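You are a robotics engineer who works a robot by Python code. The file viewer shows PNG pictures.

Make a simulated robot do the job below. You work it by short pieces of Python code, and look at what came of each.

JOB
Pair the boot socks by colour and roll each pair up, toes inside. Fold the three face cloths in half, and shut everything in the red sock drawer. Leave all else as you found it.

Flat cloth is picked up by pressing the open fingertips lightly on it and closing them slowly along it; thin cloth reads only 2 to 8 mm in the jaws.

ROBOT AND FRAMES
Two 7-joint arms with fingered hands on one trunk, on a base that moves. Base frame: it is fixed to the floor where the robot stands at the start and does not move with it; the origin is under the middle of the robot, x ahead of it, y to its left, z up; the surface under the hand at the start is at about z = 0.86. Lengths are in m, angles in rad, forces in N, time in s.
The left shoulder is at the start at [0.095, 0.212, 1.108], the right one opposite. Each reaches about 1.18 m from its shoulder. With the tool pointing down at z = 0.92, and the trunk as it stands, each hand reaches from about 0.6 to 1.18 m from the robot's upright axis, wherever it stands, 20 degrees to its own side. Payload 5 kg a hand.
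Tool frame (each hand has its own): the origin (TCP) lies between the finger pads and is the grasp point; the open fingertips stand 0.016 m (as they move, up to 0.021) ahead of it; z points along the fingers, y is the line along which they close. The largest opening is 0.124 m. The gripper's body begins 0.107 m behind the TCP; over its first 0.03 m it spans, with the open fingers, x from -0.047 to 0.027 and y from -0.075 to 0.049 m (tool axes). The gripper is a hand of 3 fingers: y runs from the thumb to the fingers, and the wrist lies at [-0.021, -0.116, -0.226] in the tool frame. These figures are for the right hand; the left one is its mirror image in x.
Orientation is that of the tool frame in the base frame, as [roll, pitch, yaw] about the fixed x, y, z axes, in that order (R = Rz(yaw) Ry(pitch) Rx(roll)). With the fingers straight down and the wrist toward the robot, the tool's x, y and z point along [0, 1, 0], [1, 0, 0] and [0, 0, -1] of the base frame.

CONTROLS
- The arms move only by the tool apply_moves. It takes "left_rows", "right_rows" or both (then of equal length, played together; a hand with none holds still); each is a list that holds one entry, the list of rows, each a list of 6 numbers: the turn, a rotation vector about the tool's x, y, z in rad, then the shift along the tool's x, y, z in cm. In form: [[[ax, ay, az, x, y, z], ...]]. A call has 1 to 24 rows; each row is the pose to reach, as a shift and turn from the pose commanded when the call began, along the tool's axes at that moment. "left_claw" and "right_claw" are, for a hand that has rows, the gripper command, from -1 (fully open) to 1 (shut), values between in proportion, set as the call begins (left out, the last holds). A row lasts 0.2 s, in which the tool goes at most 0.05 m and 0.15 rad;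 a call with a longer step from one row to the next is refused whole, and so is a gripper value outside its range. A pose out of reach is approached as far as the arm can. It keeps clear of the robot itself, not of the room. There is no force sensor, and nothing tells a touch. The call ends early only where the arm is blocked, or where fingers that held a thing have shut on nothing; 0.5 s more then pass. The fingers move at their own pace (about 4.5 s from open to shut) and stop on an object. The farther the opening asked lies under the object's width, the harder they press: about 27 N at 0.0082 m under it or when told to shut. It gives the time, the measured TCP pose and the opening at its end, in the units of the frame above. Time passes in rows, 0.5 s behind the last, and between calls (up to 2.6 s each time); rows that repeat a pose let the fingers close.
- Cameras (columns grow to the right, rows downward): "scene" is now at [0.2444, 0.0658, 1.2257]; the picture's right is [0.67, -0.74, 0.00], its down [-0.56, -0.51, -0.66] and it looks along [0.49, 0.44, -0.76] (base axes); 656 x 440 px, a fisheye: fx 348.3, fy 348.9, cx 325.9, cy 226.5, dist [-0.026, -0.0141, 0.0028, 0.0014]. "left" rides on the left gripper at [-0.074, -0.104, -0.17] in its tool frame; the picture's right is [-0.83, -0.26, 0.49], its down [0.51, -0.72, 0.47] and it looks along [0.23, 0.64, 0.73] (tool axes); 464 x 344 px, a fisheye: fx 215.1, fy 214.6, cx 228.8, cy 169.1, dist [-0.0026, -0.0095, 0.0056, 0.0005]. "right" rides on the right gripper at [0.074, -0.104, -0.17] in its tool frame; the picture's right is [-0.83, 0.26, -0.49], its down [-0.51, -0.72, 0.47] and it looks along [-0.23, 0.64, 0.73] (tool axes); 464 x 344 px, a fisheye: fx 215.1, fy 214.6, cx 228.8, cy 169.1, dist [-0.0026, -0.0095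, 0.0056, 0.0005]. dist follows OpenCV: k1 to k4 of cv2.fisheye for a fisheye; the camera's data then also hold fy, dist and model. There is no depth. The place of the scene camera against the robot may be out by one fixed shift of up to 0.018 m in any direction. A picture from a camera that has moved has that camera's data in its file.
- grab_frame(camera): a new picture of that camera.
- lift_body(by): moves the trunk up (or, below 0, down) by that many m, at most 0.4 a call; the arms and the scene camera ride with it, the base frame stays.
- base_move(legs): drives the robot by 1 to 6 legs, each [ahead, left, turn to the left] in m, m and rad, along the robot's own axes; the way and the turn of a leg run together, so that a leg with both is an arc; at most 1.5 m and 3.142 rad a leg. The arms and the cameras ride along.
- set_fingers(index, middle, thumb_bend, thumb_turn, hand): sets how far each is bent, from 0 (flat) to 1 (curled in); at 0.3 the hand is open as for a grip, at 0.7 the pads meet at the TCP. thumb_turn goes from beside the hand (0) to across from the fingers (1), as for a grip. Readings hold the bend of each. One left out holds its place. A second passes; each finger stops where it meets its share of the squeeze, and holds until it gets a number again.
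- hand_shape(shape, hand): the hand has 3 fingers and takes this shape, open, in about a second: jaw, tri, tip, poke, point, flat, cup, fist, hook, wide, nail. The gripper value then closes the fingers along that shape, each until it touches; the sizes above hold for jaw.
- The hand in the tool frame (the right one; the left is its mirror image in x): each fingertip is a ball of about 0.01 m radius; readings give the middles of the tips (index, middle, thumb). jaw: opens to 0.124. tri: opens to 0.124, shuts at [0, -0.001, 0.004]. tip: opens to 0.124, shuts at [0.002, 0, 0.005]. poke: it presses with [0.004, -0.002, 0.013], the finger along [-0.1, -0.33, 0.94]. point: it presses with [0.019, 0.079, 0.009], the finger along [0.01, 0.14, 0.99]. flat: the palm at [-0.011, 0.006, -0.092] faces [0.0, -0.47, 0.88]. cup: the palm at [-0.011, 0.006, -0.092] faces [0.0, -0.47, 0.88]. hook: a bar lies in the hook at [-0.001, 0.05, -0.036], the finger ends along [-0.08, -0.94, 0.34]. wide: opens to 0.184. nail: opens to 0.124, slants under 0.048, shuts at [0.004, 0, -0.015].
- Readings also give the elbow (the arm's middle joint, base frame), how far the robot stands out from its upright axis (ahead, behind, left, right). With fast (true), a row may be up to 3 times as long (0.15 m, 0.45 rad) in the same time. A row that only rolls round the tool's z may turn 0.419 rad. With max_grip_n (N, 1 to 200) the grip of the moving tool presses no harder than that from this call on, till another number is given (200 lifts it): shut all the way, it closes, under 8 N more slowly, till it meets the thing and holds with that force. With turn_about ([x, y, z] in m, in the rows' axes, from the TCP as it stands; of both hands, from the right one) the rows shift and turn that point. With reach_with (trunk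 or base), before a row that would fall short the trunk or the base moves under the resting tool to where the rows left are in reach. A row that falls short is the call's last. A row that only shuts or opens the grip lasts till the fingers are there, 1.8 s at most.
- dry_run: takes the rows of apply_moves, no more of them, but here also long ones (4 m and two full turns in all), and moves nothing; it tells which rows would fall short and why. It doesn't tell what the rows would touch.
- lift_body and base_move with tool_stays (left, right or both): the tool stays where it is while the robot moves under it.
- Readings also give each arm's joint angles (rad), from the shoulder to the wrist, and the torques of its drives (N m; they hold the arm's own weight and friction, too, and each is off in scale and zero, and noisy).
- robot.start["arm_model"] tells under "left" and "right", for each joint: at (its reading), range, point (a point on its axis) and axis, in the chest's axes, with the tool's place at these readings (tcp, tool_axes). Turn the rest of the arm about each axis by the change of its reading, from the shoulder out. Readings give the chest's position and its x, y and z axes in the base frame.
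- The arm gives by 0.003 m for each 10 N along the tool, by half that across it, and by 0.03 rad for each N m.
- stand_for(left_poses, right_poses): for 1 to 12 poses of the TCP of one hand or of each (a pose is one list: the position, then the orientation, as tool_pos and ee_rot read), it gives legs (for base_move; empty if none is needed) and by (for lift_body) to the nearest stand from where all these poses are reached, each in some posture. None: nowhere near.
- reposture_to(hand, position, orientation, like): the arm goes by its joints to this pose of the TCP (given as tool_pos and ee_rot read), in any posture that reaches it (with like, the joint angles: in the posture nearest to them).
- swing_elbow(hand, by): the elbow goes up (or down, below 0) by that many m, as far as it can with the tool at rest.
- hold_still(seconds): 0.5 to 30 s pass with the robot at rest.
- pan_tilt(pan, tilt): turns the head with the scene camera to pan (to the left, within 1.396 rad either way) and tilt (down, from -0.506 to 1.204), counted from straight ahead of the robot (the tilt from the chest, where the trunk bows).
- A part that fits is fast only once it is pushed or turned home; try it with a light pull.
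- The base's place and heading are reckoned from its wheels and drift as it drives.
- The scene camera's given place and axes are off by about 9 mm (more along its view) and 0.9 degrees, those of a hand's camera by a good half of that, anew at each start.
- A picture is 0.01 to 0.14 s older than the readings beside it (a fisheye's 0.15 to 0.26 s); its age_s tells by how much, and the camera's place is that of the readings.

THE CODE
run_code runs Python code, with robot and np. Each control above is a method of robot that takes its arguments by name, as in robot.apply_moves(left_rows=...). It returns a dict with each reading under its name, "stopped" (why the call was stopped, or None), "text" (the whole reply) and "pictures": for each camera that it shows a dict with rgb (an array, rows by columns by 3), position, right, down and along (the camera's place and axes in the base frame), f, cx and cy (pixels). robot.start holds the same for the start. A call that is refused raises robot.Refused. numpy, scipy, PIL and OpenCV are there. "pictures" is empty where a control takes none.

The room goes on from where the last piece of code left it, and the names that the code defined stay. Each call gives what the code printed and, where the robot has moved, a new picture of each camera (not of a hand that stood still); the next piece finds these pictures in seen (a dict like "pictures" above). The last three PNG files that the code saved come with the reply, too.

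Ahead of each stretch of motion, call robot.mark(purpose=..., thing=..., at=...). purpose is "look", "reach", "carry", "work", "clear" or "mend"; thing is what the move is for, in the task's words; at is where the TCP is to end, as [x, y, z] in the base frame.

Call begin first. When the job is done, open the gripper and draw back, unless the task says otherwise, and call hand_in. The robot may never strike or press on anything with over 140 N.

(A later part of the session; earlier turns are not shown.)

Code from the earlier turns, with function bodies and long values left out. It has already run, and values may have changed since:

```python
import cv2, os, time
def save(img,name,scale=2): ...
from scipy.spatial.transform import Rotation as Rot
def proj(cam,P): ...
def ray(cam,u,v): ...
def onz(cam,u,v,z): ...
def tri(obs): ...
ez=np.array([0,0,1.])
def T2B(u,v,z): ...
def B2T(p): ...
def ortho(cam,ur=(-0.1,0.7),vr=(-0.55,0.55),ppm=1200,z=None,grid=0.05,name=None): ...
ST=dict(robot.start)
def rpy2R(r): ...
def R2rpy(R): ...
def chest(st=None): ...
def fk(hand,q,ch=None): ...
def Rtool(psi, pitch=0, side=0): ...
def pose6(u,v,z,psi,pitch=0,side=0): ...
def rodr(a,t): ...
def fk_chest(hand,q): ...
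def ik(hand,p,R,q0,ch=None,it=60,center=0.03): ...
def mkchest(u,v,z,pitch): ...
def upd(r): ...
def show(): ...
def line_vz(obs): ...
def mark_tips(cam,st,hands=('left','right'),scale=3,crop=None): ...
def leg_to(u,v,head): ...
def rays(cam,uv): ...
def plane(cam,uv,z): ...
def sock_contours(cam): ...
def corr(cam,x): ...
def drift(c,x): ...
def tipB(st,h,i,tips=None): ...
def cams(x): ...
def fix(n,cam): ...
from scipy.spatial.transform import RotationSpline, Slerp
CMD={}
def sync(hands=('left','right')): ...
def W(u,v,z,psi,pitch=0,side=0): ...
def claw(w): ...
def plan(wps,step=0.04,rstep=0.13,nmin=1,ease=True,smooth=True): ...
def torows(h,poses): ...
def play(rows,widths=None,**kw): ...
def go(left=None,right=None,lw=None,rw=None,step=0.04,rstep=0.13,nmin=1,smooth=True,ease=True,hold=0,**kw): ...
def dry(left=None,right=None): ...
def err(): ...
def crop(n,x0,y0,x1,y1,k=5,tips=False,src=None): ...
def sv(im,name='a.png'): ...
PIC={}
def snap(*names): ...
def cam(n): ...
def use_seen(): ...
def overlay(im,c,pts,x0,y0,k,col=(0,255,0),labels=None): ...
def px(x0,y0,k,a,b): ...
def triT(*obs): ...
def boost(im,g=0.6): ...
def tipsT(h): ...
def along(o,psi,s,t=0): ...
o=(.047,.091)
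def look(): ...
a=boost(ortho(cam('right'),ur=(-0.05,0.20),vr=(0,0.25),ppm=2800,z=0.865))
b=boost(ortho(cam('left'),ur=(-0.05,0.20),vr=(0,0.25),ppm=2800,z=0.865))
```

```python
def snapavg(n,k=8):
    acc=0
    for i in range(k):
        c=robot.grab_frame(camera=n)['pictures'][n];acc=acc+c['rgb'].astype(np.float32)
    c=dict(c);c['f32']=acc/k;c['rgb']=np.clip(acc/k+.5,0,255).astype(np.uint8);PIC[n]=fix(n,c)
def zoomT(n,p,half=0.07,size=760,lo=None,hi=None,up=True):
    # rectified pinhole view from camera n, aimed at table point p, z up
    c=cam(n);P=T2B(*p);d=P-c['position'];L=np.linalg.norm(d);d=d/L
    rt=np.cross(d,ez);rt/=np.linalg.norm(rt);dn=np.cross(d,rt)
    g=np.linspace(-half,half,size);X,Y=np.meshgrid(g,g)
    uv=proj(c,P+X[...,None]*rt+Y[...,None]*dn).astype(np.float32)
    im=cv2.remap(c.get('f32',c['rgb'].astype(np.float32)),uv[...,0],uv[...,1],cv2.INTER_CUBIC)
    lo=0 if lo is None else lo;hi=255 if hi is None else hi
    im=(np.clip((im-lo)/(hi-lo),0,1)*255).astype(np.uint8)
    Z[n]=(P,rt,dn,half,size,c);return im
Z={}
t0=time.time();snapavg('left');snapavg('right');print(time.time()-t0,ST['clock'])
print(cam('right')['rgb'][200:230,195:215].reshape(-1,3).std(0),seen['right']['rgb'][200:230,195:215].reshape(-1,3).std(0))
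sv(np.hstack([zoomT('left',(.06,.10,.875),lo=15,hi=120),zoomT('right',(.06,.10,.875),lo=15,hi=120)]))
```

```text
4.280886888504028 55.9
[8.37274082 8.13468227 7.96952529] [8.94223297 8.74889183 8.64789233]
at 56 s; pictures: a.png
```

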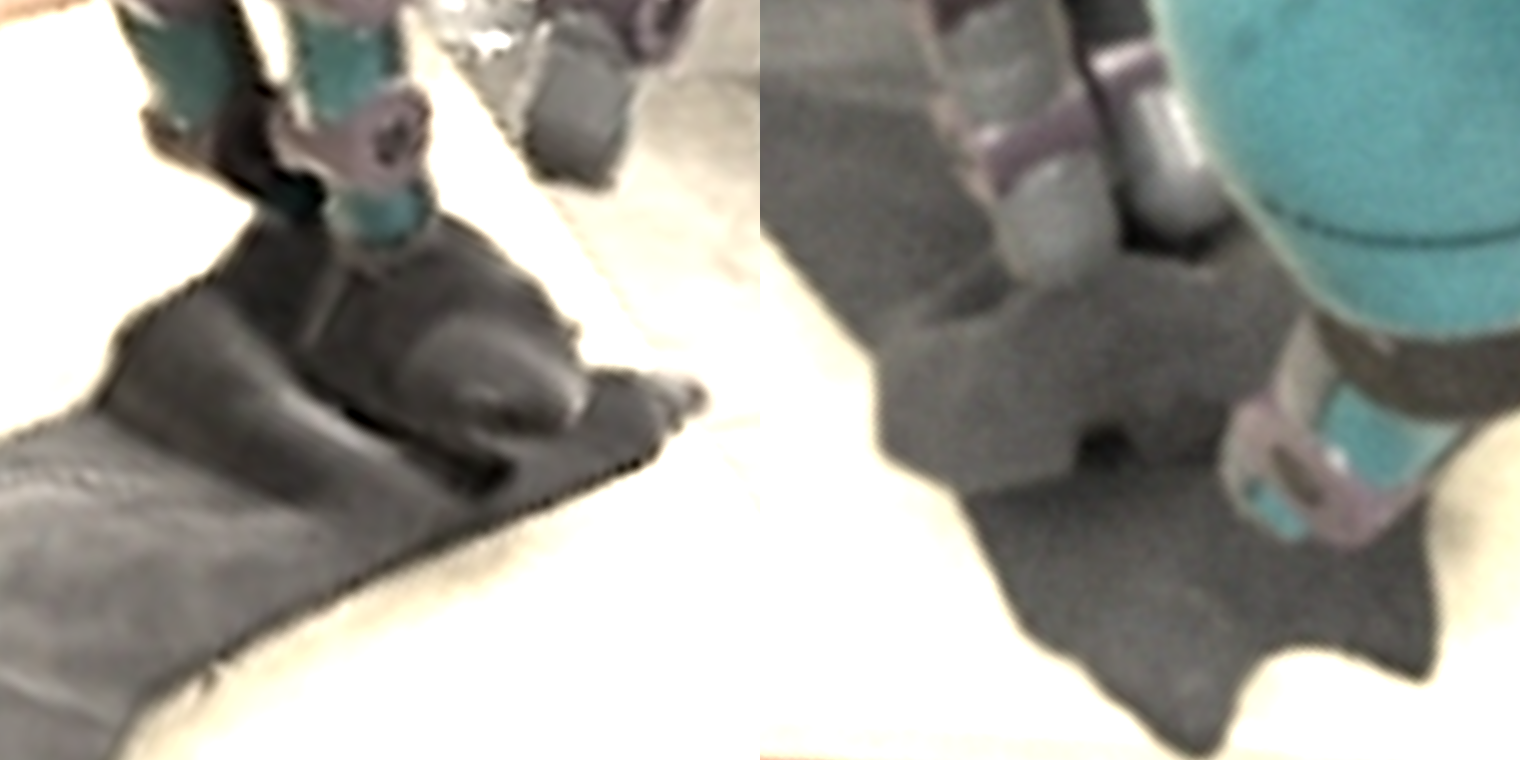

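```python
robot.mark(purpose='mend',thing='grey boot sock, upper toe',at=list(T2B(*along(o,35,-0.03),.886)))
go(right=W(*along(o,35,0.002),.886,35,-1.5),step=0.012)
go(right=W(*along(o,35,0.004),.885,35,-1.5),rw=0,nmin=7,ease=False)
go(right=[W(*along(o,35,-0.008),.894,35,-8),W(*along(o,35,-0.036),.890,35,-15)],step=0.012)
err();snapavg('left',4);snapavg('right',4)
sv(np.hstack([zoomT('left',(.04,.09,.875),lo=15,hi=130),zoomT('right',(.04,.09,.875),lo=15,hi=130)]))
```

```text
left T [0.1937 0.3635 0.8775] dev mm [-0.3 -0.5  0. ] rot [-0.006 -0.002  0.004] w 0.0432 tips z [0.874, 0.8733, 0.8727] tq [35.93, 21.68, 16.67, 7.89, 0.7, 0.24, 0.05]
right T [0.0171 0.0704 0.8907] dev mm [-0.4  0.1  0.7] rot [ 0.002  0.003 -0.002] w 0.0 tips z [0.887, 0.8866, 0.8835] tq [19.43, 3.17, 8.2, 0.3, -1.05, 0.73, -0.13]
at 62 s; pictures: scene, right, a.png
```

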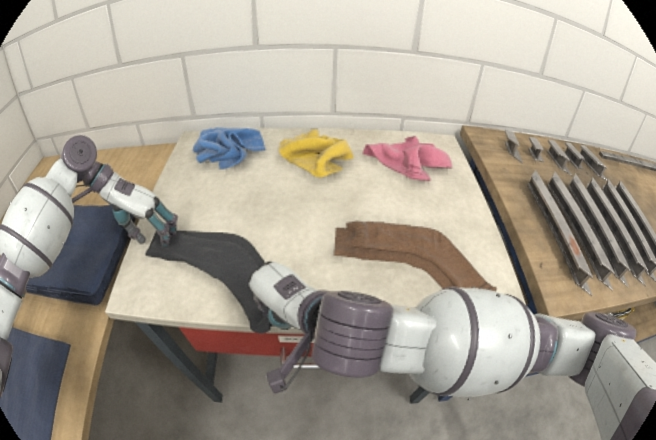

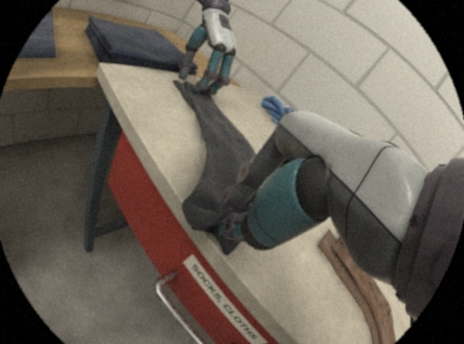

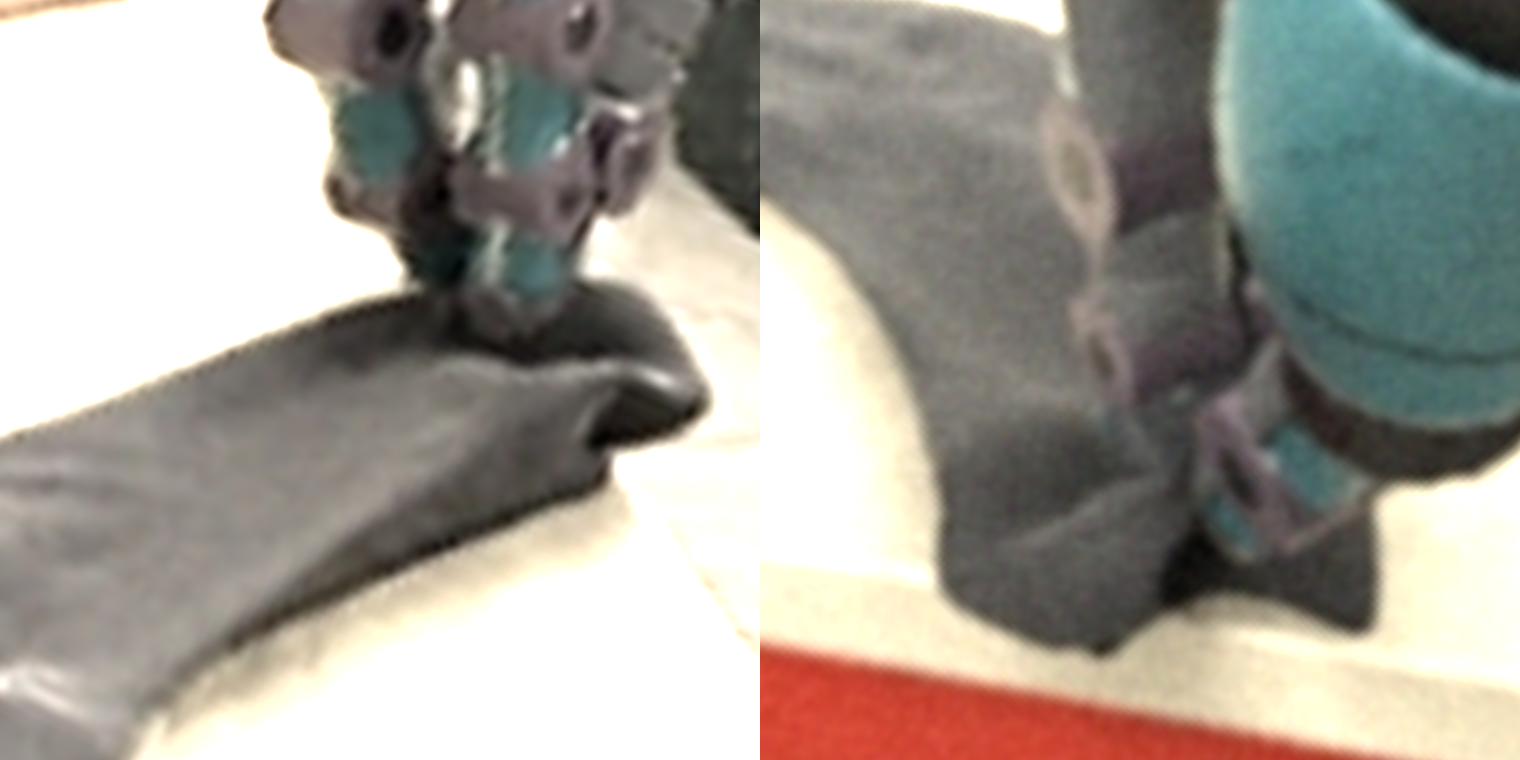

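```python
r=dry(right=[W(*along(o,35,-0.075),.877,35,3),W(*along(o,35,-0.09),.86,35,-40),W(*along(o,35,-0.07),.855,35,-65),W(*along(o,35,-0.05),.92,35,-10),W(*along(o,35,0.03),.90,35,40)])
robot.mark(purpose='work',thing='grey boot socks, toes',at=list(T2B(*along(o,35,-0.075),.877)))
go(right=[W(*along(o,35,-0.044),.888,35,-10),W(*along(o,35,-0.036),.900,35,-4),W(*along(o,35,-0.025),.897,35,3)],
   left=[W(.194,.364,.895,-90,-2),W(.19,.35,.915,-85,-8),W(.18,.335,.92,-80,-15)],rw=0.06,nmin=11,ease=False)
go(right=W(*along(o,35,-0.025),.876,35,3),step=0.008,ease=False)
err()
go(right=W(*along(o,35,-0.075),.876,35,3),step=0.012)
err();snapavg('left',4);snapavg('right',4)
sv(np.hstack([zoomT('left',(.01,.07,.865),lo=10,hi=200),zoomT('right',(.01,.07,.865),lo=10,hi=200)]))
```

```text
every row is in reach
right fingertips at the last pose, as now bent (base frame): [[0.531, 0.501, 0.893], [0.548, 0.483, 0.899], [0.533, 0.485, 0.904]]
left T [0.1796 0.3349 0.9206] dev mm [-0.4 -0.1  0.6] rot [0.002 0.001 0.003] w 0.0432 tips z [0.9243, 0.9234, 0.9088] tq [31.0, 24.62, 15.4, 8.19, 1.0, 0.6, 0.14]
right T [0.0265 0.077  0.8778] dev mm [-0.1  0.3  1.8] rot [-0.007  0.002 -0.003] w 0.0592 tips z [0.8711, 0.8724, 0.8764] tq [21.95, 3.24, 6.21, -0.59, -0.26, -0.04, -0.34]
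left T [0.1796 0.3349 0.9203] dev mm [-0.4 -0.1  0.3] rot [0.002 0.001 0.003] w 0.0432 tips z [0.924, 0.9231, 0.9085] tq [30.73, 25.08, 17.11, 8.04, 0.97, 0.56, 0.1]
right T [-0.0136  0.0484  0.8783] dev mm [0.9 0.4 2.3] rot [-0.009 -0.    -0.001] w 0.0592 tips z [0.8716, 0.8711, 0.8768] tq [19.21, 5.08, 6.74, -1.03, -0.05, -0.02, -0.07]
at 68 s; pictures: scene, right, left, a.png
```

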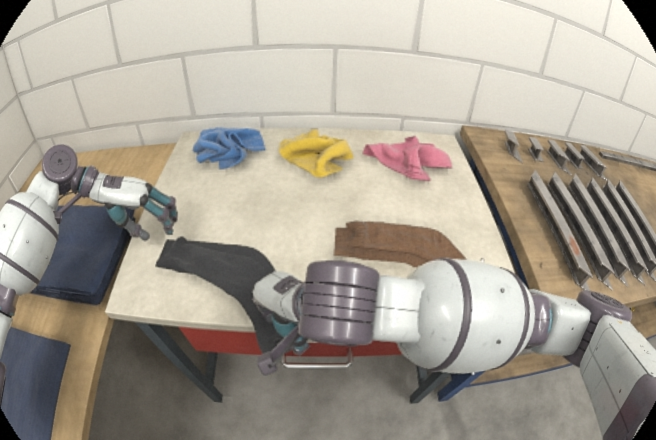

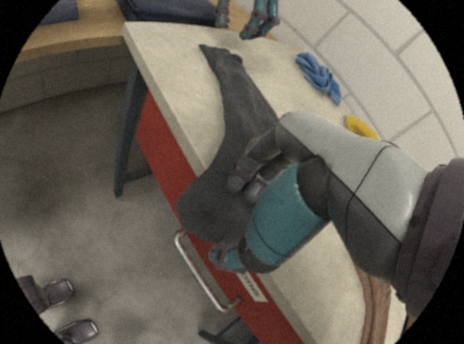

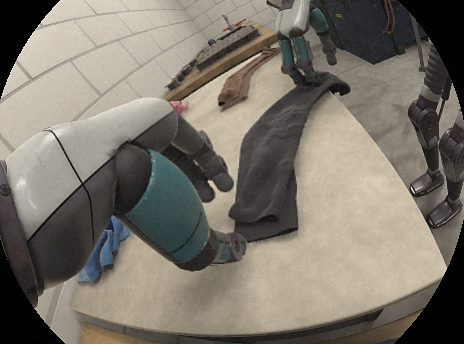

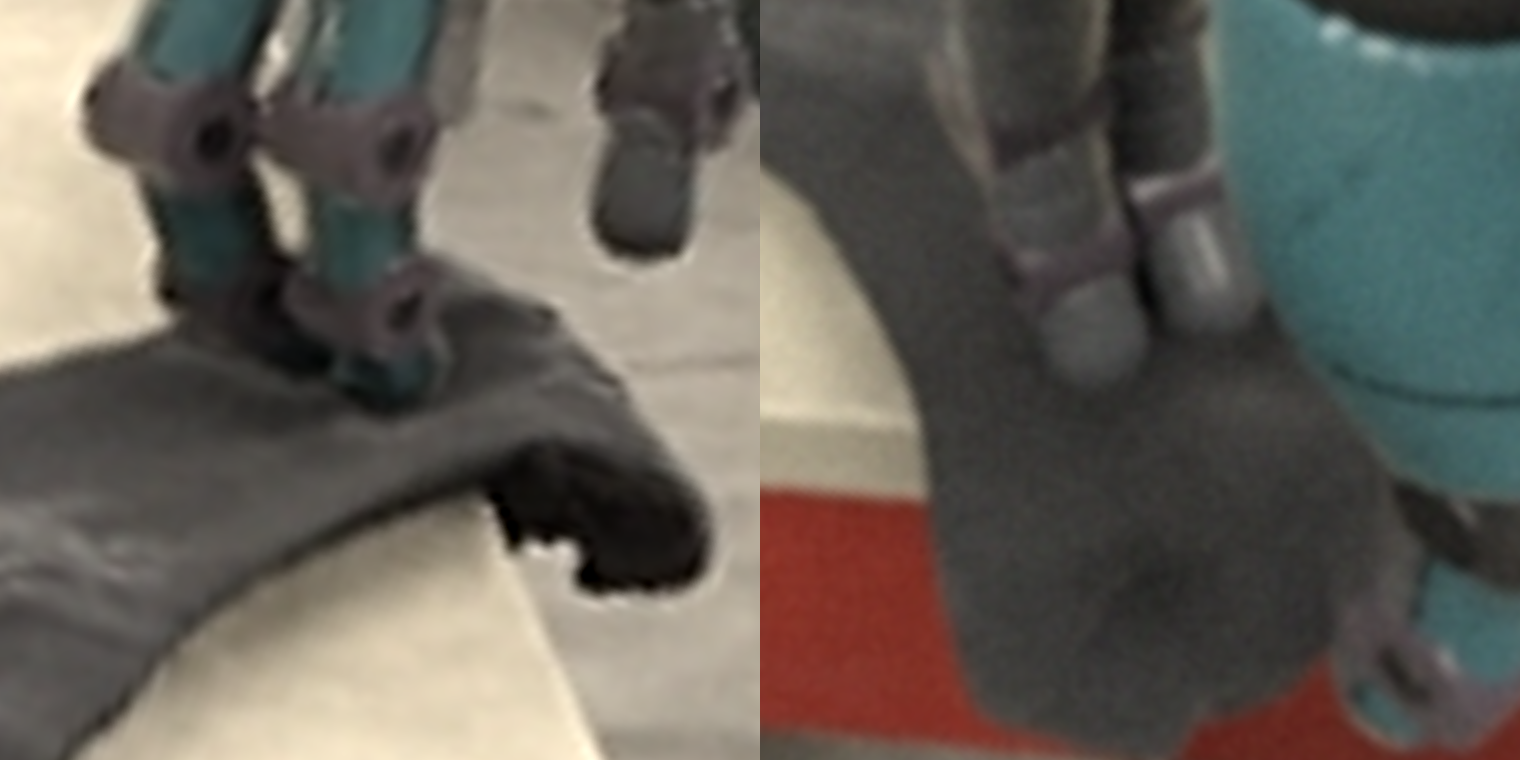

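```python
def zray(n,a,b):
    P,rt,dn,half,size,c=Z[n];Q=P+(2*a/size-1)*half*rt+(2*b/size-1)*half*dn;d=Q-c['position'];return c['position'],d/np.linalg.norm(d)
def ztri(*obs):
    A=np.zeros((3,3));b=np.zeros(3);rs=[zray(*o_) for o_ in obs]
    for c,d in rs:M=np.eye(3)-np.outer(d,d);A+=M;b+=M@c
    p=np.linalg.solve(A,b);return B2T(p).round(3),[round(float(np.linalg.norm(np.cross(p-c,d))),4) for c,d in rs]
def zpl(n,a,b,z):
    c,d=zray(n,a,b);return B2T(c+d*(z-c[2])/d[2]).round(3)
def st_(p,o_=None,psi=35):
    o_=o_ or o;a=np.radians(psi);d=np.array(p[:2])-o_;return np.round([d@[np.cos(a),np.sin(a)],d@[-np.sin(a),np.cos(a)],p[2]],3)
for ob in[(('left',690,575),('right',230,715)),(('left',590,585),('right',400,755)),(('left',490,480),('right',160,425))]:
    p,e=ztri(*ob);print(p,st_(p),e)
print(tipsT('right'))
snapavg('scene',3)
sv(np.hstack([zoomT('scene',(0,.07,.86),half=0.1,lo=0,hi=200),zoomT('right',(-0.01,.07,.85),half=0.09,lo=0,hi=140)]))
```

```text
[-0.044  0.092  0.831] [-0.074  0.053  0.831] [0.0008, 0.0008]
[-0.037  0.06   0.81 ] [-0.087  0.023  0.81 ] [0.0022, 0.0022]
[-0.002  0.109  0.863] [-0.03   0.043  0.863] [0.0003, 0.0003]
[array([0.0126, 0.0781, 0.8716]), array([0.0277, 0.0575, 0.8711]), array([-0.0472,  0.0245,  0.8768])]
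at 68 s; pictures: a.png
```

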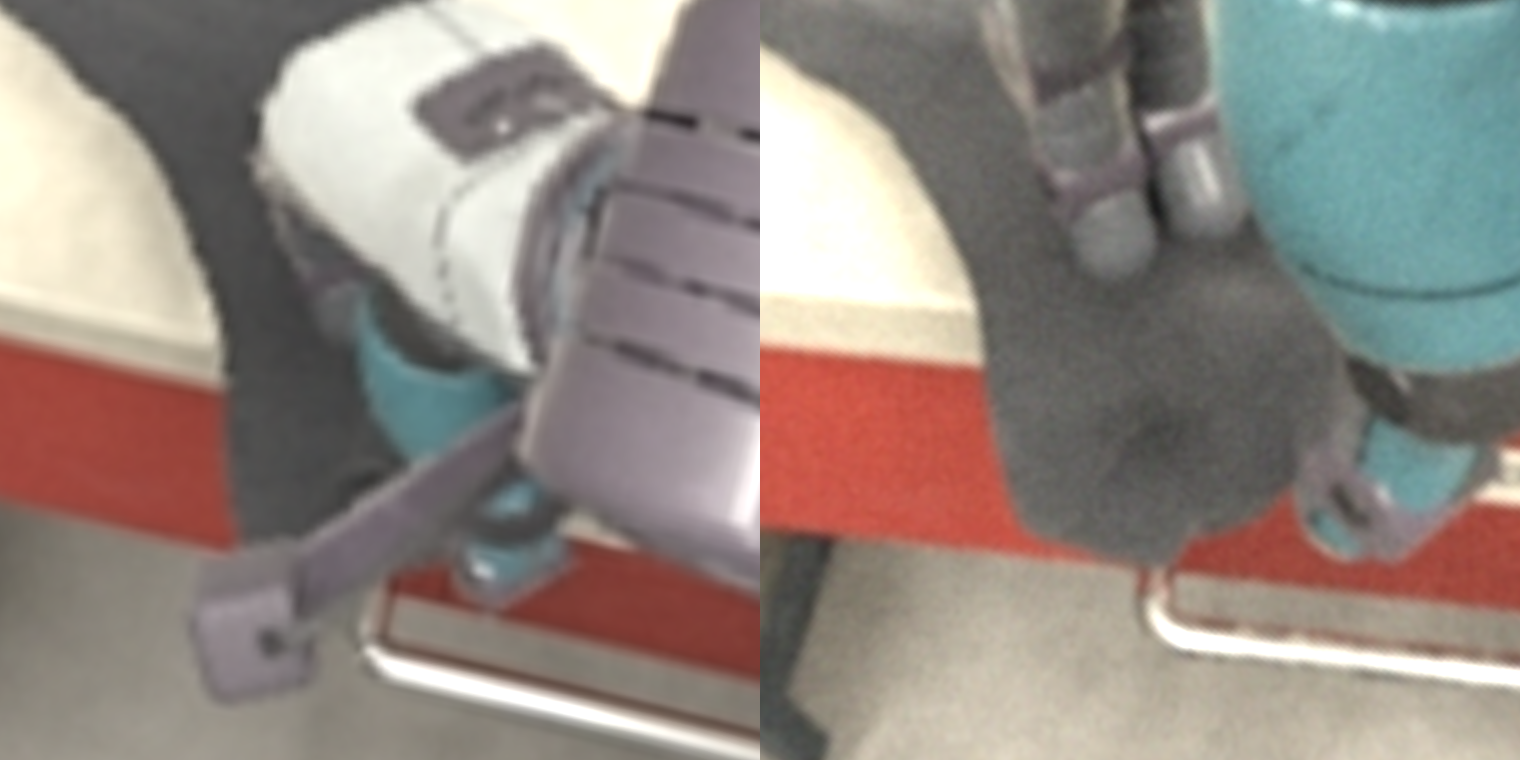

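```python
def WT(u,v,z,psi,pitch,w,side=0):   # pose from the thumb tip's place
    R=Rtool(psi,pitch,side);return (T2B(u,v,z)-R@np.array([0,-(w/2+0.01),0.004]),R)
def WF(u,v,z,psi,pitch,w,side=0):   # pose from the place between the two fingertips
    R=Rtool(psi,pitch,side);return (T2B(u,v,z)-R@np.array([0,(w/2+0.01),0.005]),R)
w=0.08
path=[WT(-.062,.018,.895,33,0,w),WT(-.082,.025,.855,28,-28,w),WT(-.075,.035,.802,25,-52,w),WT(-.045,.05,.792,25,-60,w),WT(-.018,.058,.796,25,-60,w),WT(-.016,.058,.83,25,-60,w),WT(-.015,.058,.862,27,-60,w)]
for p in path: print(B2T(p[0]+p[1]@[0,w/2+.01,.005]).round(3))
r=dry(right=path)
robot.mark(purpose='reach',thing='grey boot socks, toes',at=list(path[-1][0]))
go(right=path,rw=w,step=0.018,rstep=0.12)
err();show();snapavg('left',4);snapavg('right',4)
sv(np.hstack([zoomT('left',(-.01,.06,.865),half=0.08,lo=10,hi=200),zoomT('right',(-.01,.06,.865),half=0.08,lo=10,hi=200)]))
```

```text
[0.022 0.072 0.894]
[-0.004  0.067  0.901]
[-0.018  0.061  0.88 ]
[0.001 0.071 0.878]
[0.028 0.079 0.882]
[0.03  0.079 0.916]
[0.03  0.081 0.948]
every row is in reach
right fingertips at the last pose, as now bent (base frame): [[0.5, 0.458, 0.938], [0.517, 0.441, 0.938], [0.477, 0.422, 0.87]]
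left T [0.1795 0.3349 0.9202] dev mm [-0.5 -0.1  0.2] rot [0.002 0.001 0.003] w 0.0432 tips z [0.9239, 0.923, 0.9084] tq [32.71, 23.25, 16.54, 8.15, 1.14, 0.6, 0.32]
right T [0.0041 0.0676 0.9071] dev mm [-0.1 -0.1 -0.2] rot [-0.001  0.001 -0.003] w 0.0796 tips z [0.9479, 0.9481, 0.8604] tq [12.44, 6.66, 4.91, 4.69, -1.28, -0.47, -0.18]
left T [0.1795 0.3349 0.9202] w 0.0432 elbow [-0.26  0.57  1.04] q [0.749, 0.89, -0.271, 1.606, 1.777, -1.407, -1.168]
right T [0.0041 0.0676 0.9071] w 0.0796 elbow [-0.29 -0.5   0.95] q [0.7, 0.707, -1.414, 2.234, -1.267, -0.96, 1.646]
at 72 s; pictures: scene, right, a.png
```

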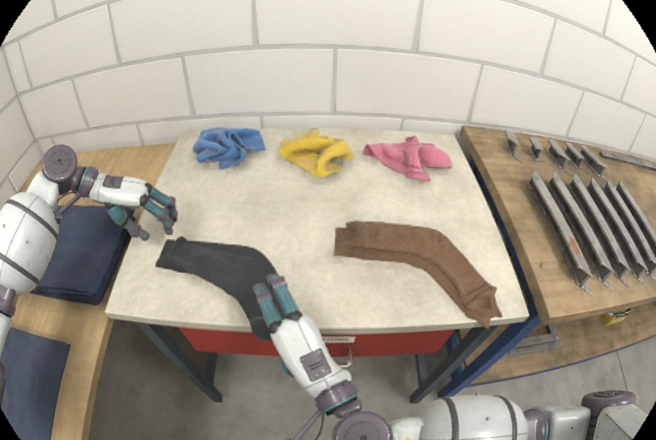

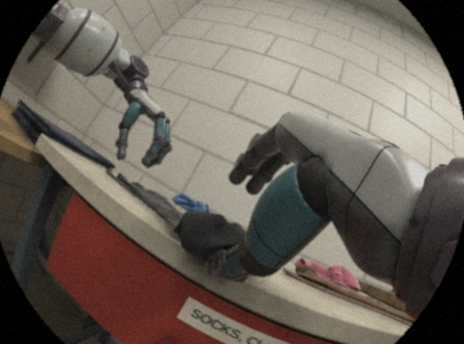

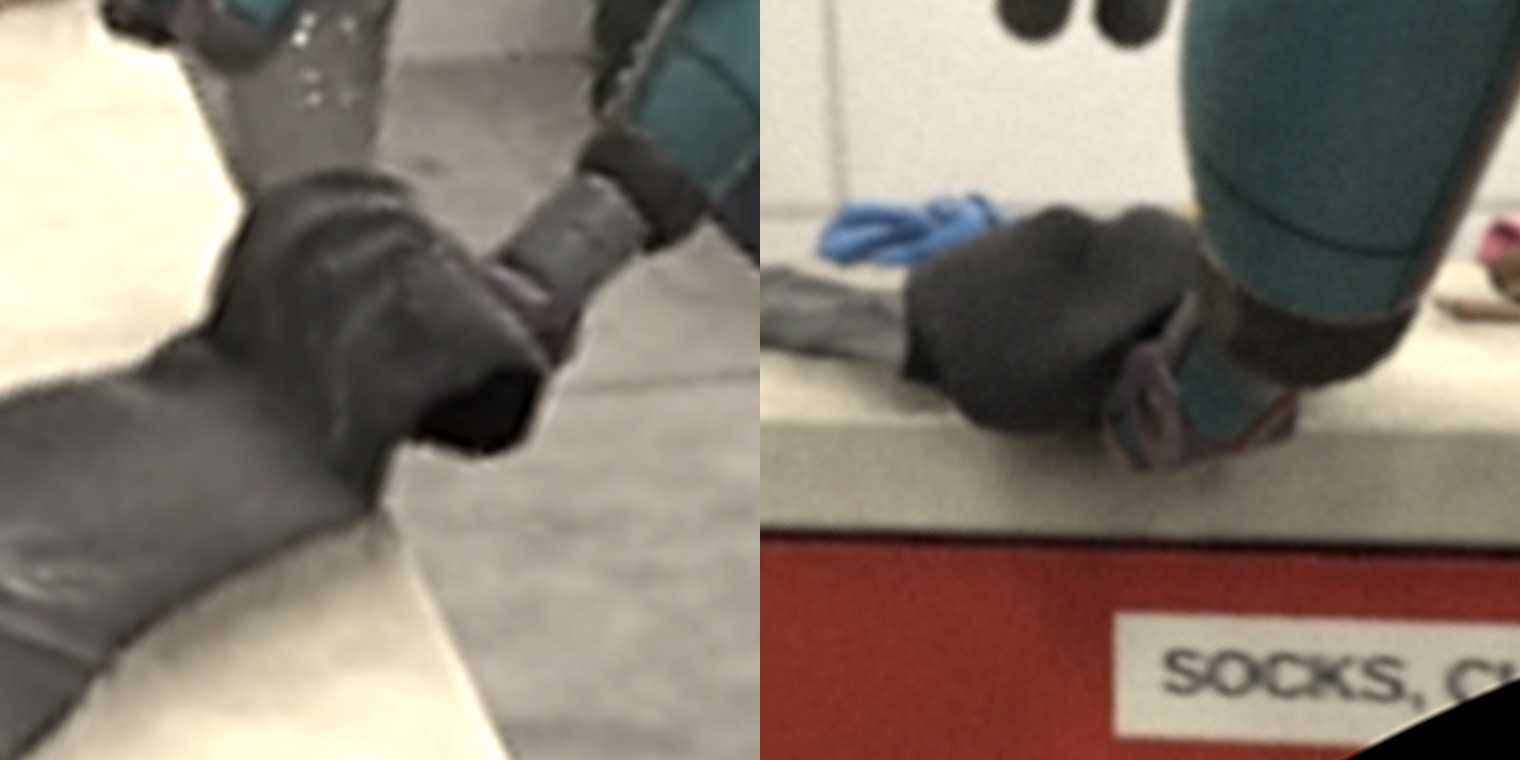

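```python
robot.mark(purpose='work',thing='grey boot socks, toes',at=list(T2B(0.01,.075,.91)))
go(right=WT(-.012,.060,.872,28,-60,0),rw=0,nmin=14,ease=False,hold=2)
err();print(ST['right_fingertips'])
go(right=[W(-.006,.064,.895,31,-50),W(0.004,.070,.918,33,-25)],step=0.015)
err();snapavg('left',4);snapavg('right',4)
sv(np.hstack([zoomT('left',(.01,.07,.885),half=0.08,lo=10,hi=170),zoomT('right',(.01,.07,.885),half=0.08,lo=10,hi=170)]))
```

```text
left T [0.1797 0.3347 0.9202] dev mm [-0.3 -0.3  0.2] rot [0.002 0.001 0.003] w 0.0432 tips z [0.9239, 0.923, 0.9084] tq [32.01, 24.0, 17.28, 8.18, 1.04, 0.48, 0.12]
right T [-0.0106  0.0606  0.883 ] dev mm [ 0.  -0.2  0.3] rot [-0.001  0.002 -0.002] w 0.0 tips z [0.886, 0.8837, 0.8672] tq [12.86, 7.72, 4.01, 4.52, -1.14, -0.6, -0.18]
[[0.0105, 0.0068, 0.0057], [-0.0156, 0.0039, 0.0055], [0.0016, -0.0152, 0.0052]]
left T [0.1796 0.3348 0.9201] dev mm [-0.4 -0.2  0.1] rot [0.002 0.001 0.003] w 0.0432 tips z [0.9238, 0.9229, 0.9083] tq [31.66, 24.23, 17.64, 8.11, 1.13, 0.6, 0.13]
right T [0.004  0.0701 0.9178] dev mm [-0.   0.1 -0.2] rot [-0.003 -0.004  0.001] w 0.0 tips z [0.915, 0.9151, 0.9061] tq [20.09, 3.79, 6.52, 2.28, -1.23, 0.51, -0.07]
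at 78 s; pictures: scene, right, a.png
```

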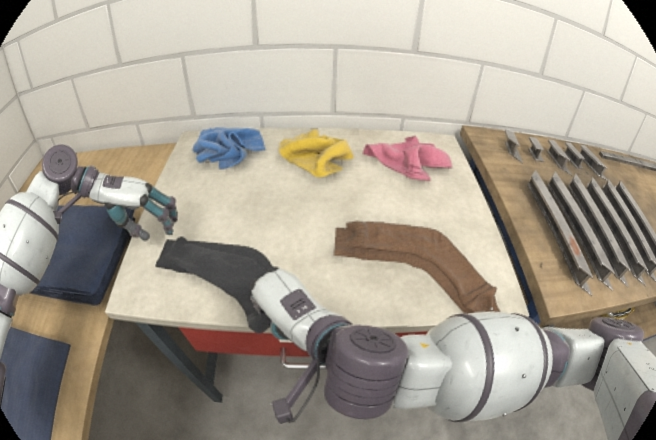

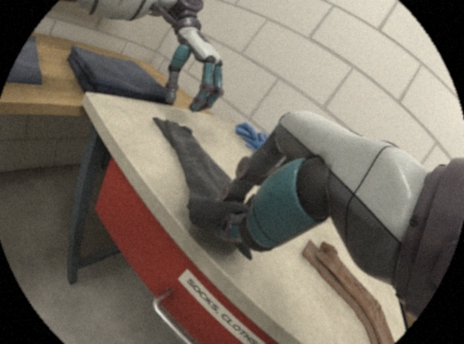

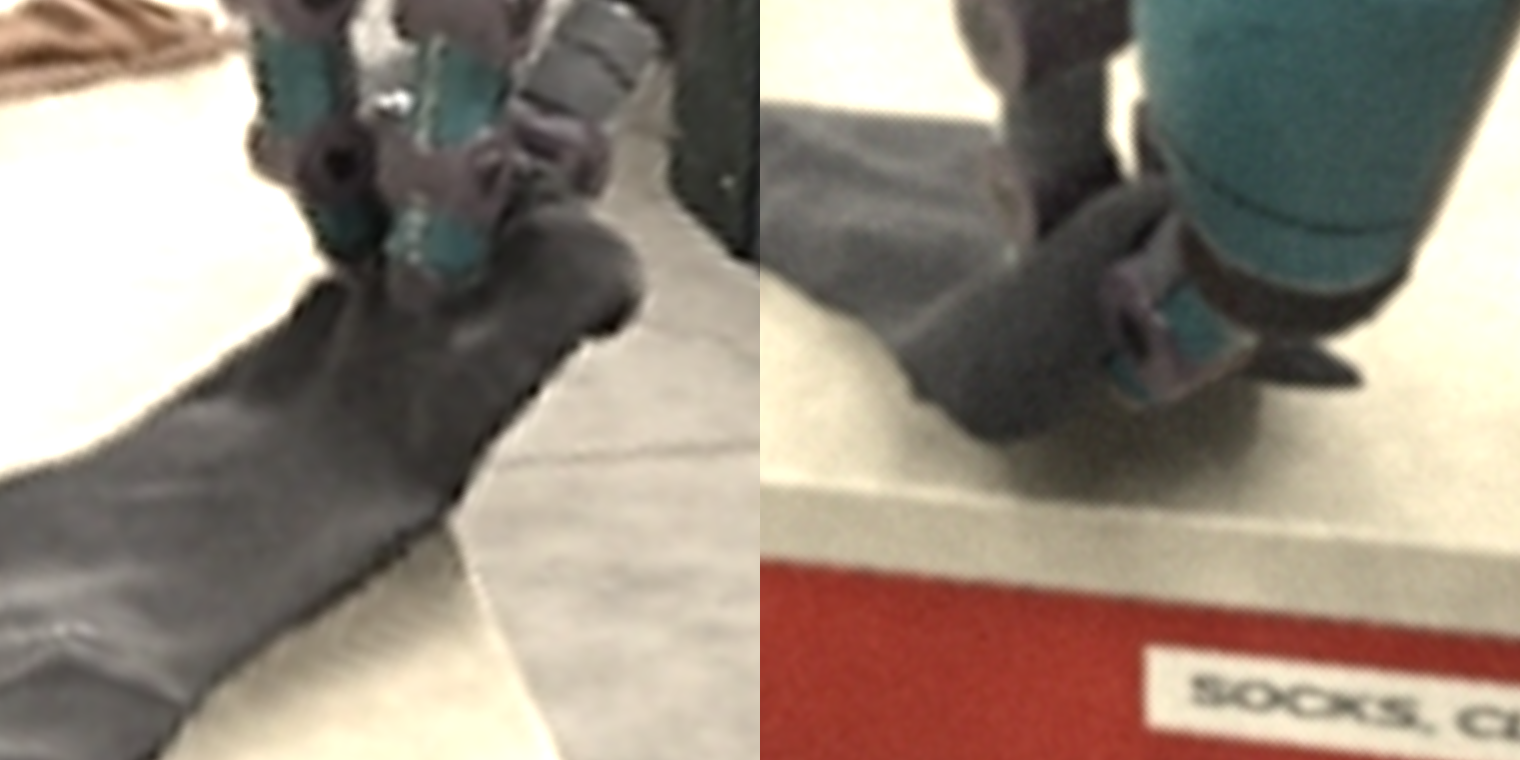

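```python
robot.mark(purpose='work',thing='grey boot socks, rolling',at=list(T2B(*along(o,35,0.04),.897)))
go(right=[W(*along(o,35,-0.040),.928,35,5),W(*along(o,35,-0.015),.932,35,28),W(*along(o,35,0.018),.920,35,40),W(*along(o,35,0.042),.898,35,40)],step=0.012,rstep=0.12)
err();snapavg('left',4);snapavg('right',4)
sv(np.hstack([zoomT('left',(.06,.10,.88),half=0.08,lo=10,hi=170),zoomT('right',(.06,.10,.88),half=0.08,lo=10,hi=170)]))
```

```text
left T [0.18   0.3349 0.9201] dev mm [-0.  -0.1  0.1] rot [0.002 0.001 0.003] w 0.0432 tips z [0.9238, 0.9229, 0.9083] tq [32.38, 23.84, 16.92, 8.45, 1.24, 0.48, 0.12]
right T [0.0812 0.1149 0.8974] dev mm [-0.2 -0.2 -0.6] rot [0.002 0.001 0.003] w 0.0 tips z [0.8888, 0.8929, 0.9027] tq [30.88, -5.77, 10.81, -1.4, 0.08, 0.02, 0.07]
at 81 s; pictures: scene, right, a.png
```

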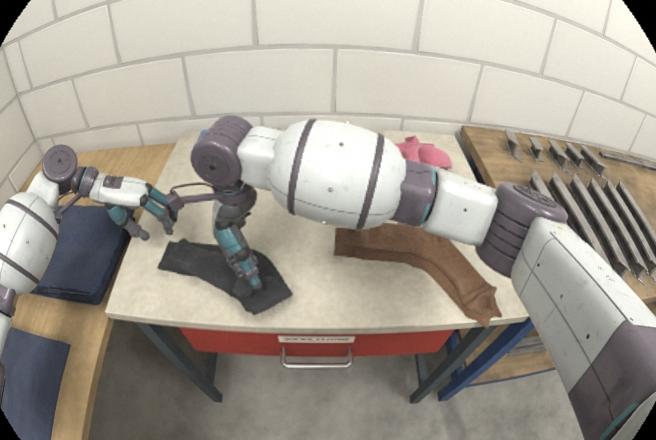

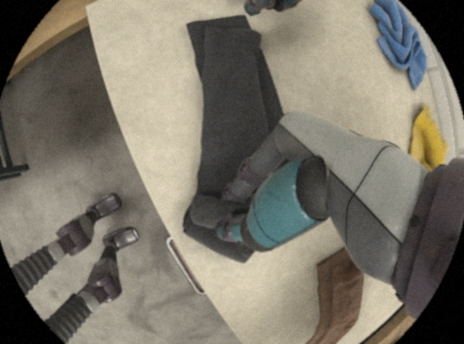

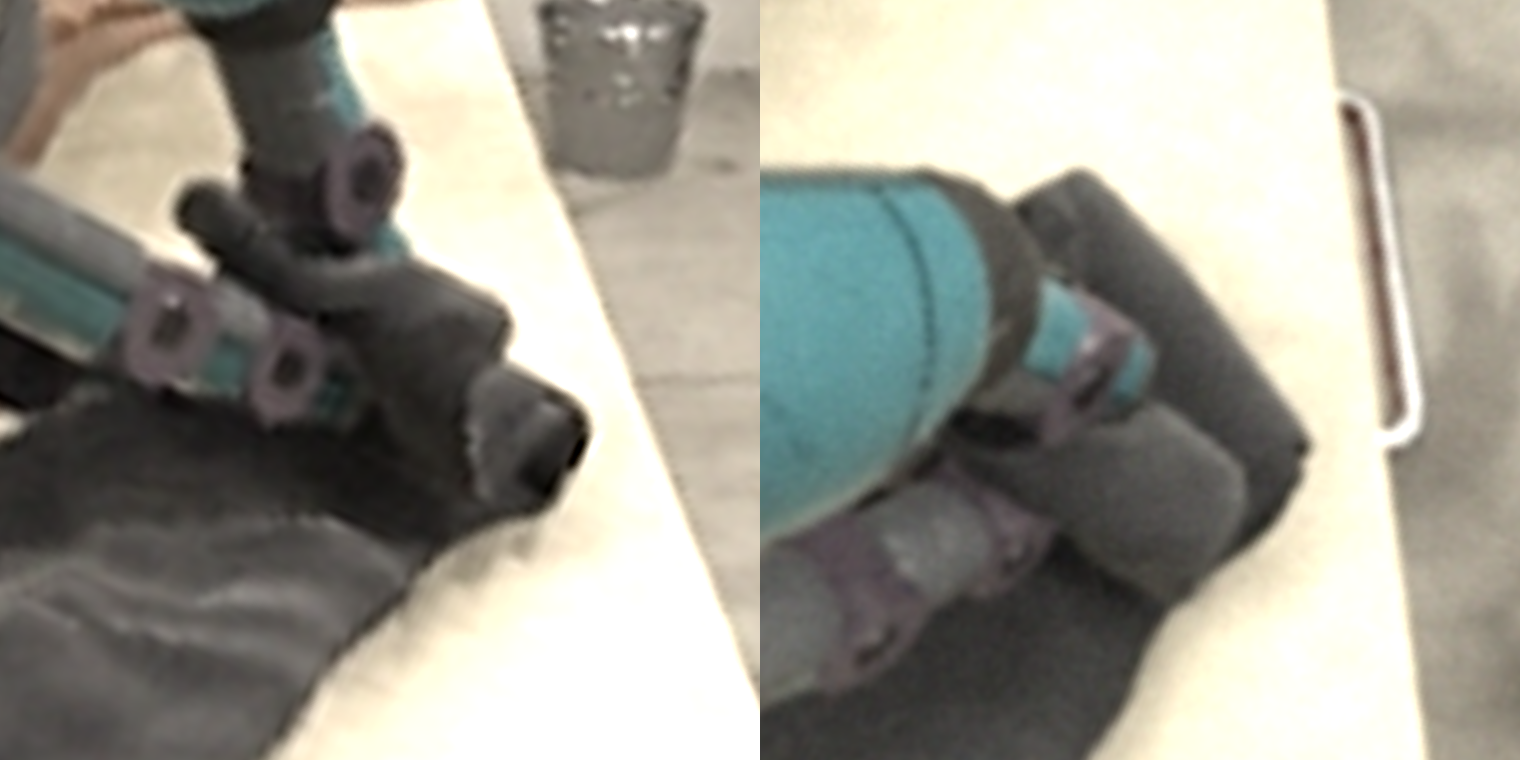

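```python
snapavg('scene',4)
def ortho2(n,ur,vr,ppm,z,lo=10,hi=170,grid=0.05):
    c=dict(cam(n));c['rgb']=(np.clip((c.get('f32',c['rgb'])-lo)/(hi-lo),0,1)*255).astype(np.uint8);return ortho(c,ur,vr,ppm,z,grid)
sv(np.hstack([ortho2('scene',(-0.03,0.27),(0,0.4),1900,0.868),ortho2('right',(-0.03,0.27),(0,0.4),1900,0.868)]))
sv(zoomT('scene',(.06,.10,.88),half=0.08,lo=10,hi=150),'b.png')
```

```text
at 81 s; pictures: a.png, b.png
```

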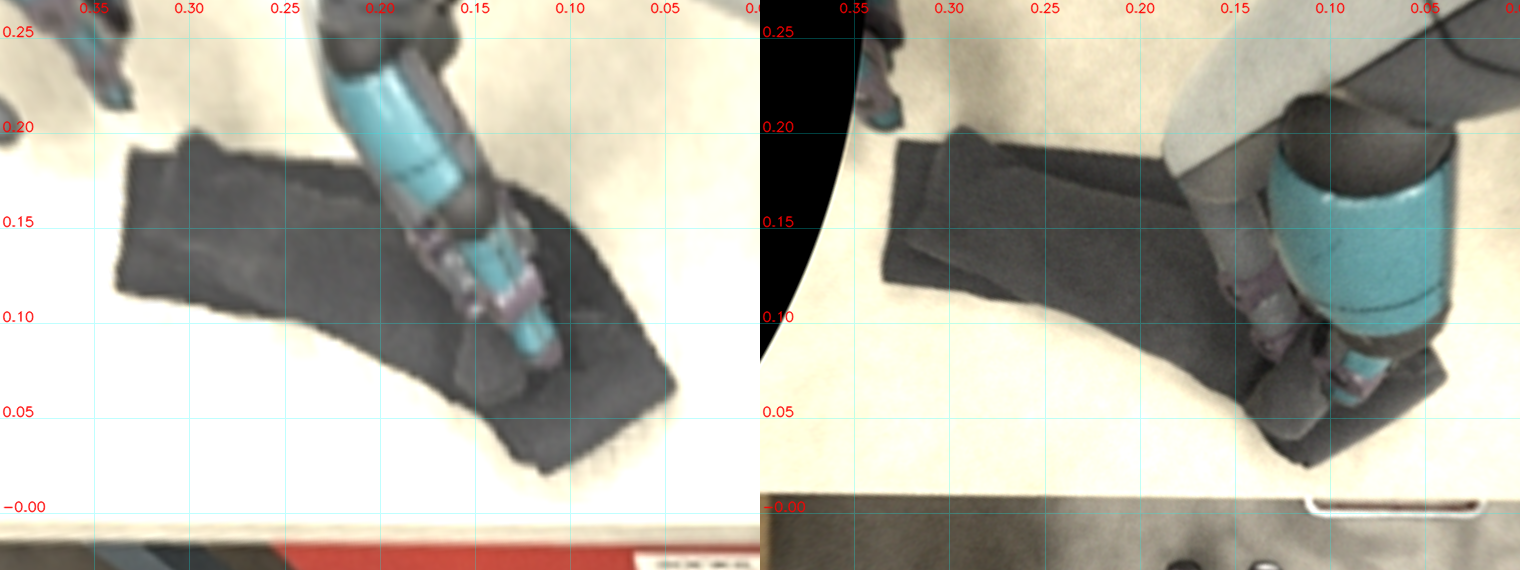

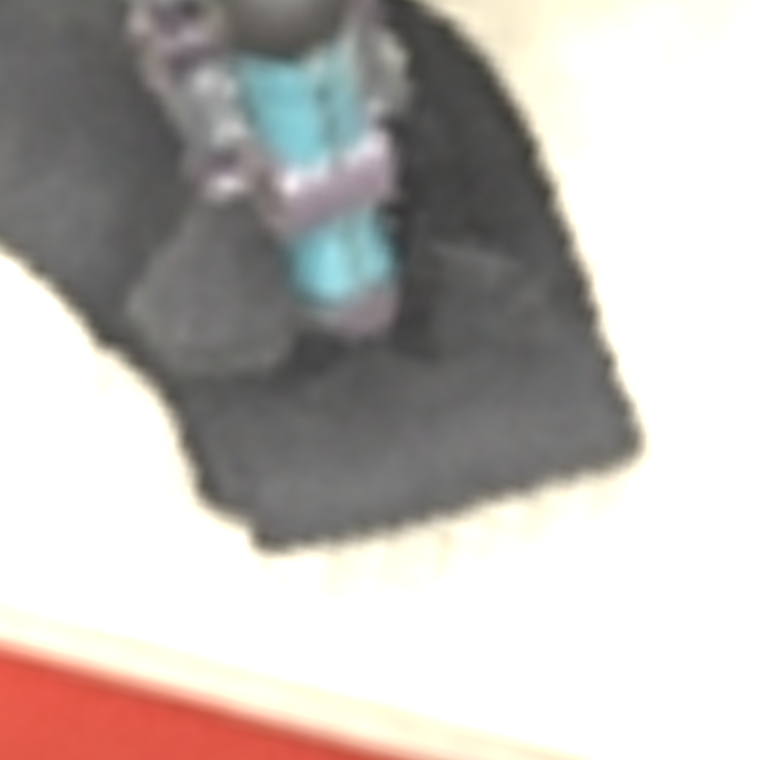

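```python
robot.mark(purpose='work',thing='grey boot socks, rolling',at=list(T2B(*along(o,35,0.05),.888)))
def timed(h,poses,n):
    # even in time through the poses (each leg n[i] rows)
    out=[];prev=CMD[h]
    for P,k in zip(poses,n):
        sl=Slerp([0,1],Rot.from_matrix([prev[1],P[1]]))
        out+=[(prev[0]+(P[0]-prev[0])*(i+1)/k,sl((i+1)/k).as_matrix()) for i in range(k)];prev=P
    return out
p1=WT(*along(o,35,0.020),.897,35,17,0.03);p2=WT(*along(o,35,0.014),.888,35,4,0.06)
play({'right':timed('right',[p1,p2],[4,5])},{'right':0.06})
err();print([st_(t) for t in tipsT('right')]);snapavg('left',4);snapavg('right',4)
sv(np.hstack([zoomT('left',(.07,.10,.88),half=0.08,lo=10,hi=170),zoomT('right',(.07,.10,.88),half=0.08,lo=10,hi=170)]))
```

```text
left T [0.1798 0.3347 0.9205] dev mm [-0.2 -0.3  0.5] rot [0.002 0.001 0.003] w 0.0432 tips z [0.9242, 0.9233, 0.9087] tq [31.82, 25.01, 16.3, 8.3, 0.96, 0.69, 0.21]
right T [0.091  0.122  0.8903] dev mm [-0.4 -0.   1.1] rot [-0.     0.001 -0.001] w 0.0595 tips z [0.8829, 0.8832, 0.8893] tq [27.51, -2.71, 12.04, -0.99, -0.61, 0.53, -0.24]
[array([0.094, 0.009, 0.883]), array([ 0.093, -0.015,  0.883]), array([0.013, 0.   , 0.889])]
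at 83 s; pictures: scene, right, a.png
```

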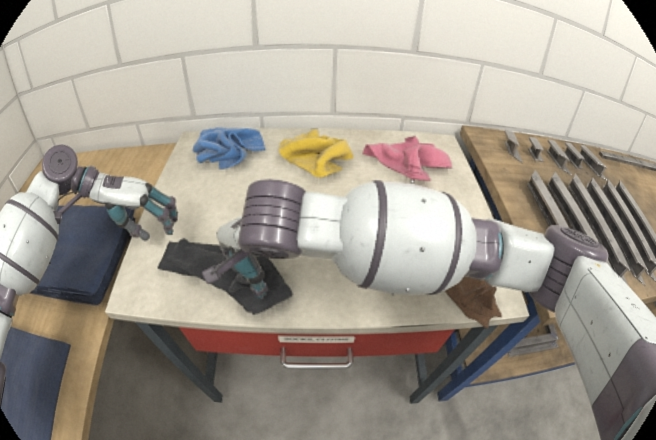

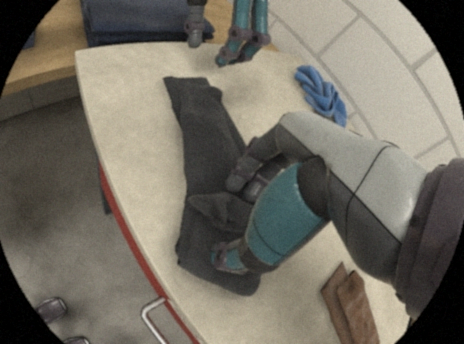

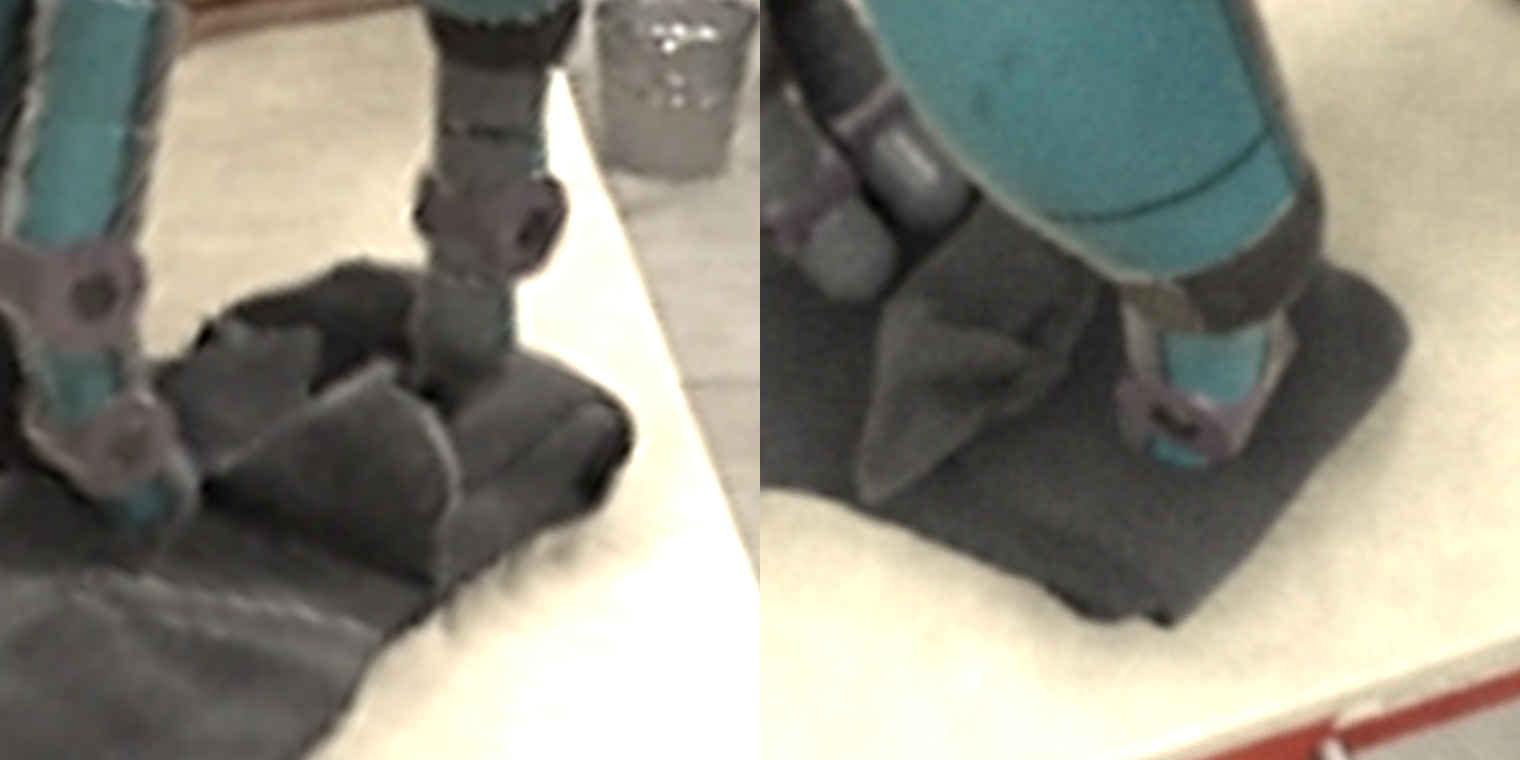

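```python
def W2(o_,psi,sf,zf,stb,zt,t=0):
    # pose and opening from the fingertips' (sf,zf) and the thumb's (stb,zt) places along the sock
    d=np.hypot(sf-stb,zf-zt);pit=-np.degrees(np.arctan2(zf-zt,sf-stb));w=d-0.02
    R=Rtool(psi,pit);m=T2B(*along(o_,psi,(sf+stb)/2,t),(zf+zt)/2)
    return (m-R@np.array([0,0,0.0045]),R),w
robot.mark(purpose='work',thing='grey boot socks, rolling',at=list(T2B(*along(o,35,0.025),.877)))
p,w=W2(o,35,0.094,.8725,0.014,.877);go(right=p,step=0.005,ease=False);err()
p1,_=W2(o,35,0.094,.872,-0.02,.875);p2,w=W2(o,35,0.094,.872,-0.044,.872)
play({'right':timed('right',[p1,p2],[5,5])},{'right':w})
err();print(w,[st_(t) for t in tipsT('right')]);snapavg('left',4);snapavg('right',4)
sv(np.hstack([zoomT('left',(.06,.10,.87),half=0.085,lo=10,hi=170),zoomT('right',(.06,.10,.87),half=0.085,lo=10,hi=170)]))
```

```text
left T [0.1798 0.3348 0.9203] dev mm [-0.2 -0.2  0.3] rot [0.002 0.001 0.003] w 0.0432 tips z [0.924, 0.9231, 0.9085] tq [31.53, 24.1, 16.72, 8.21, 1.13, 0.53, 0.11]
right T [0.0916 0.122  0.8799] dev mm [ 0.2 -0.1  0.7] rot [-0.002 -0.    -0.002] w 0.0598 tips z [0.8733, 0.8734, 0.8783] tq [27.56, -2.24, 8.91, -2.53, -0.62, 0.35, -0.2]
left T [0.1798 0.3347 0.9204] dev mm [-0.2 -0.3  0.4] rot [0.002 0.001 0.003] w 0.0432 tips z [0.9241, 0.9232, 0.9086] tq [31.79, 23.75, 16.41, 8.67, 1.0, 0.56, 0.34]
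right T [0.0672 0.1053 0.8766] dev mm [-0.3 -0.1  0.1] rot [-0.004  0.    -0.003] w 0.117 tips z [0.8714, 0.8715, 0.8728] tq [25.58, -0.62, 8.6, 0.04, -0.56, 0.34, -0.09]
0.11800000000000001 [array([0.093, 0.009, 0.871]), array([ 0.092, -0.016,  0.872]), array([-0.044,  0.   ,  0.873])]
at 87 s; pictures: scene, right, a.png
```

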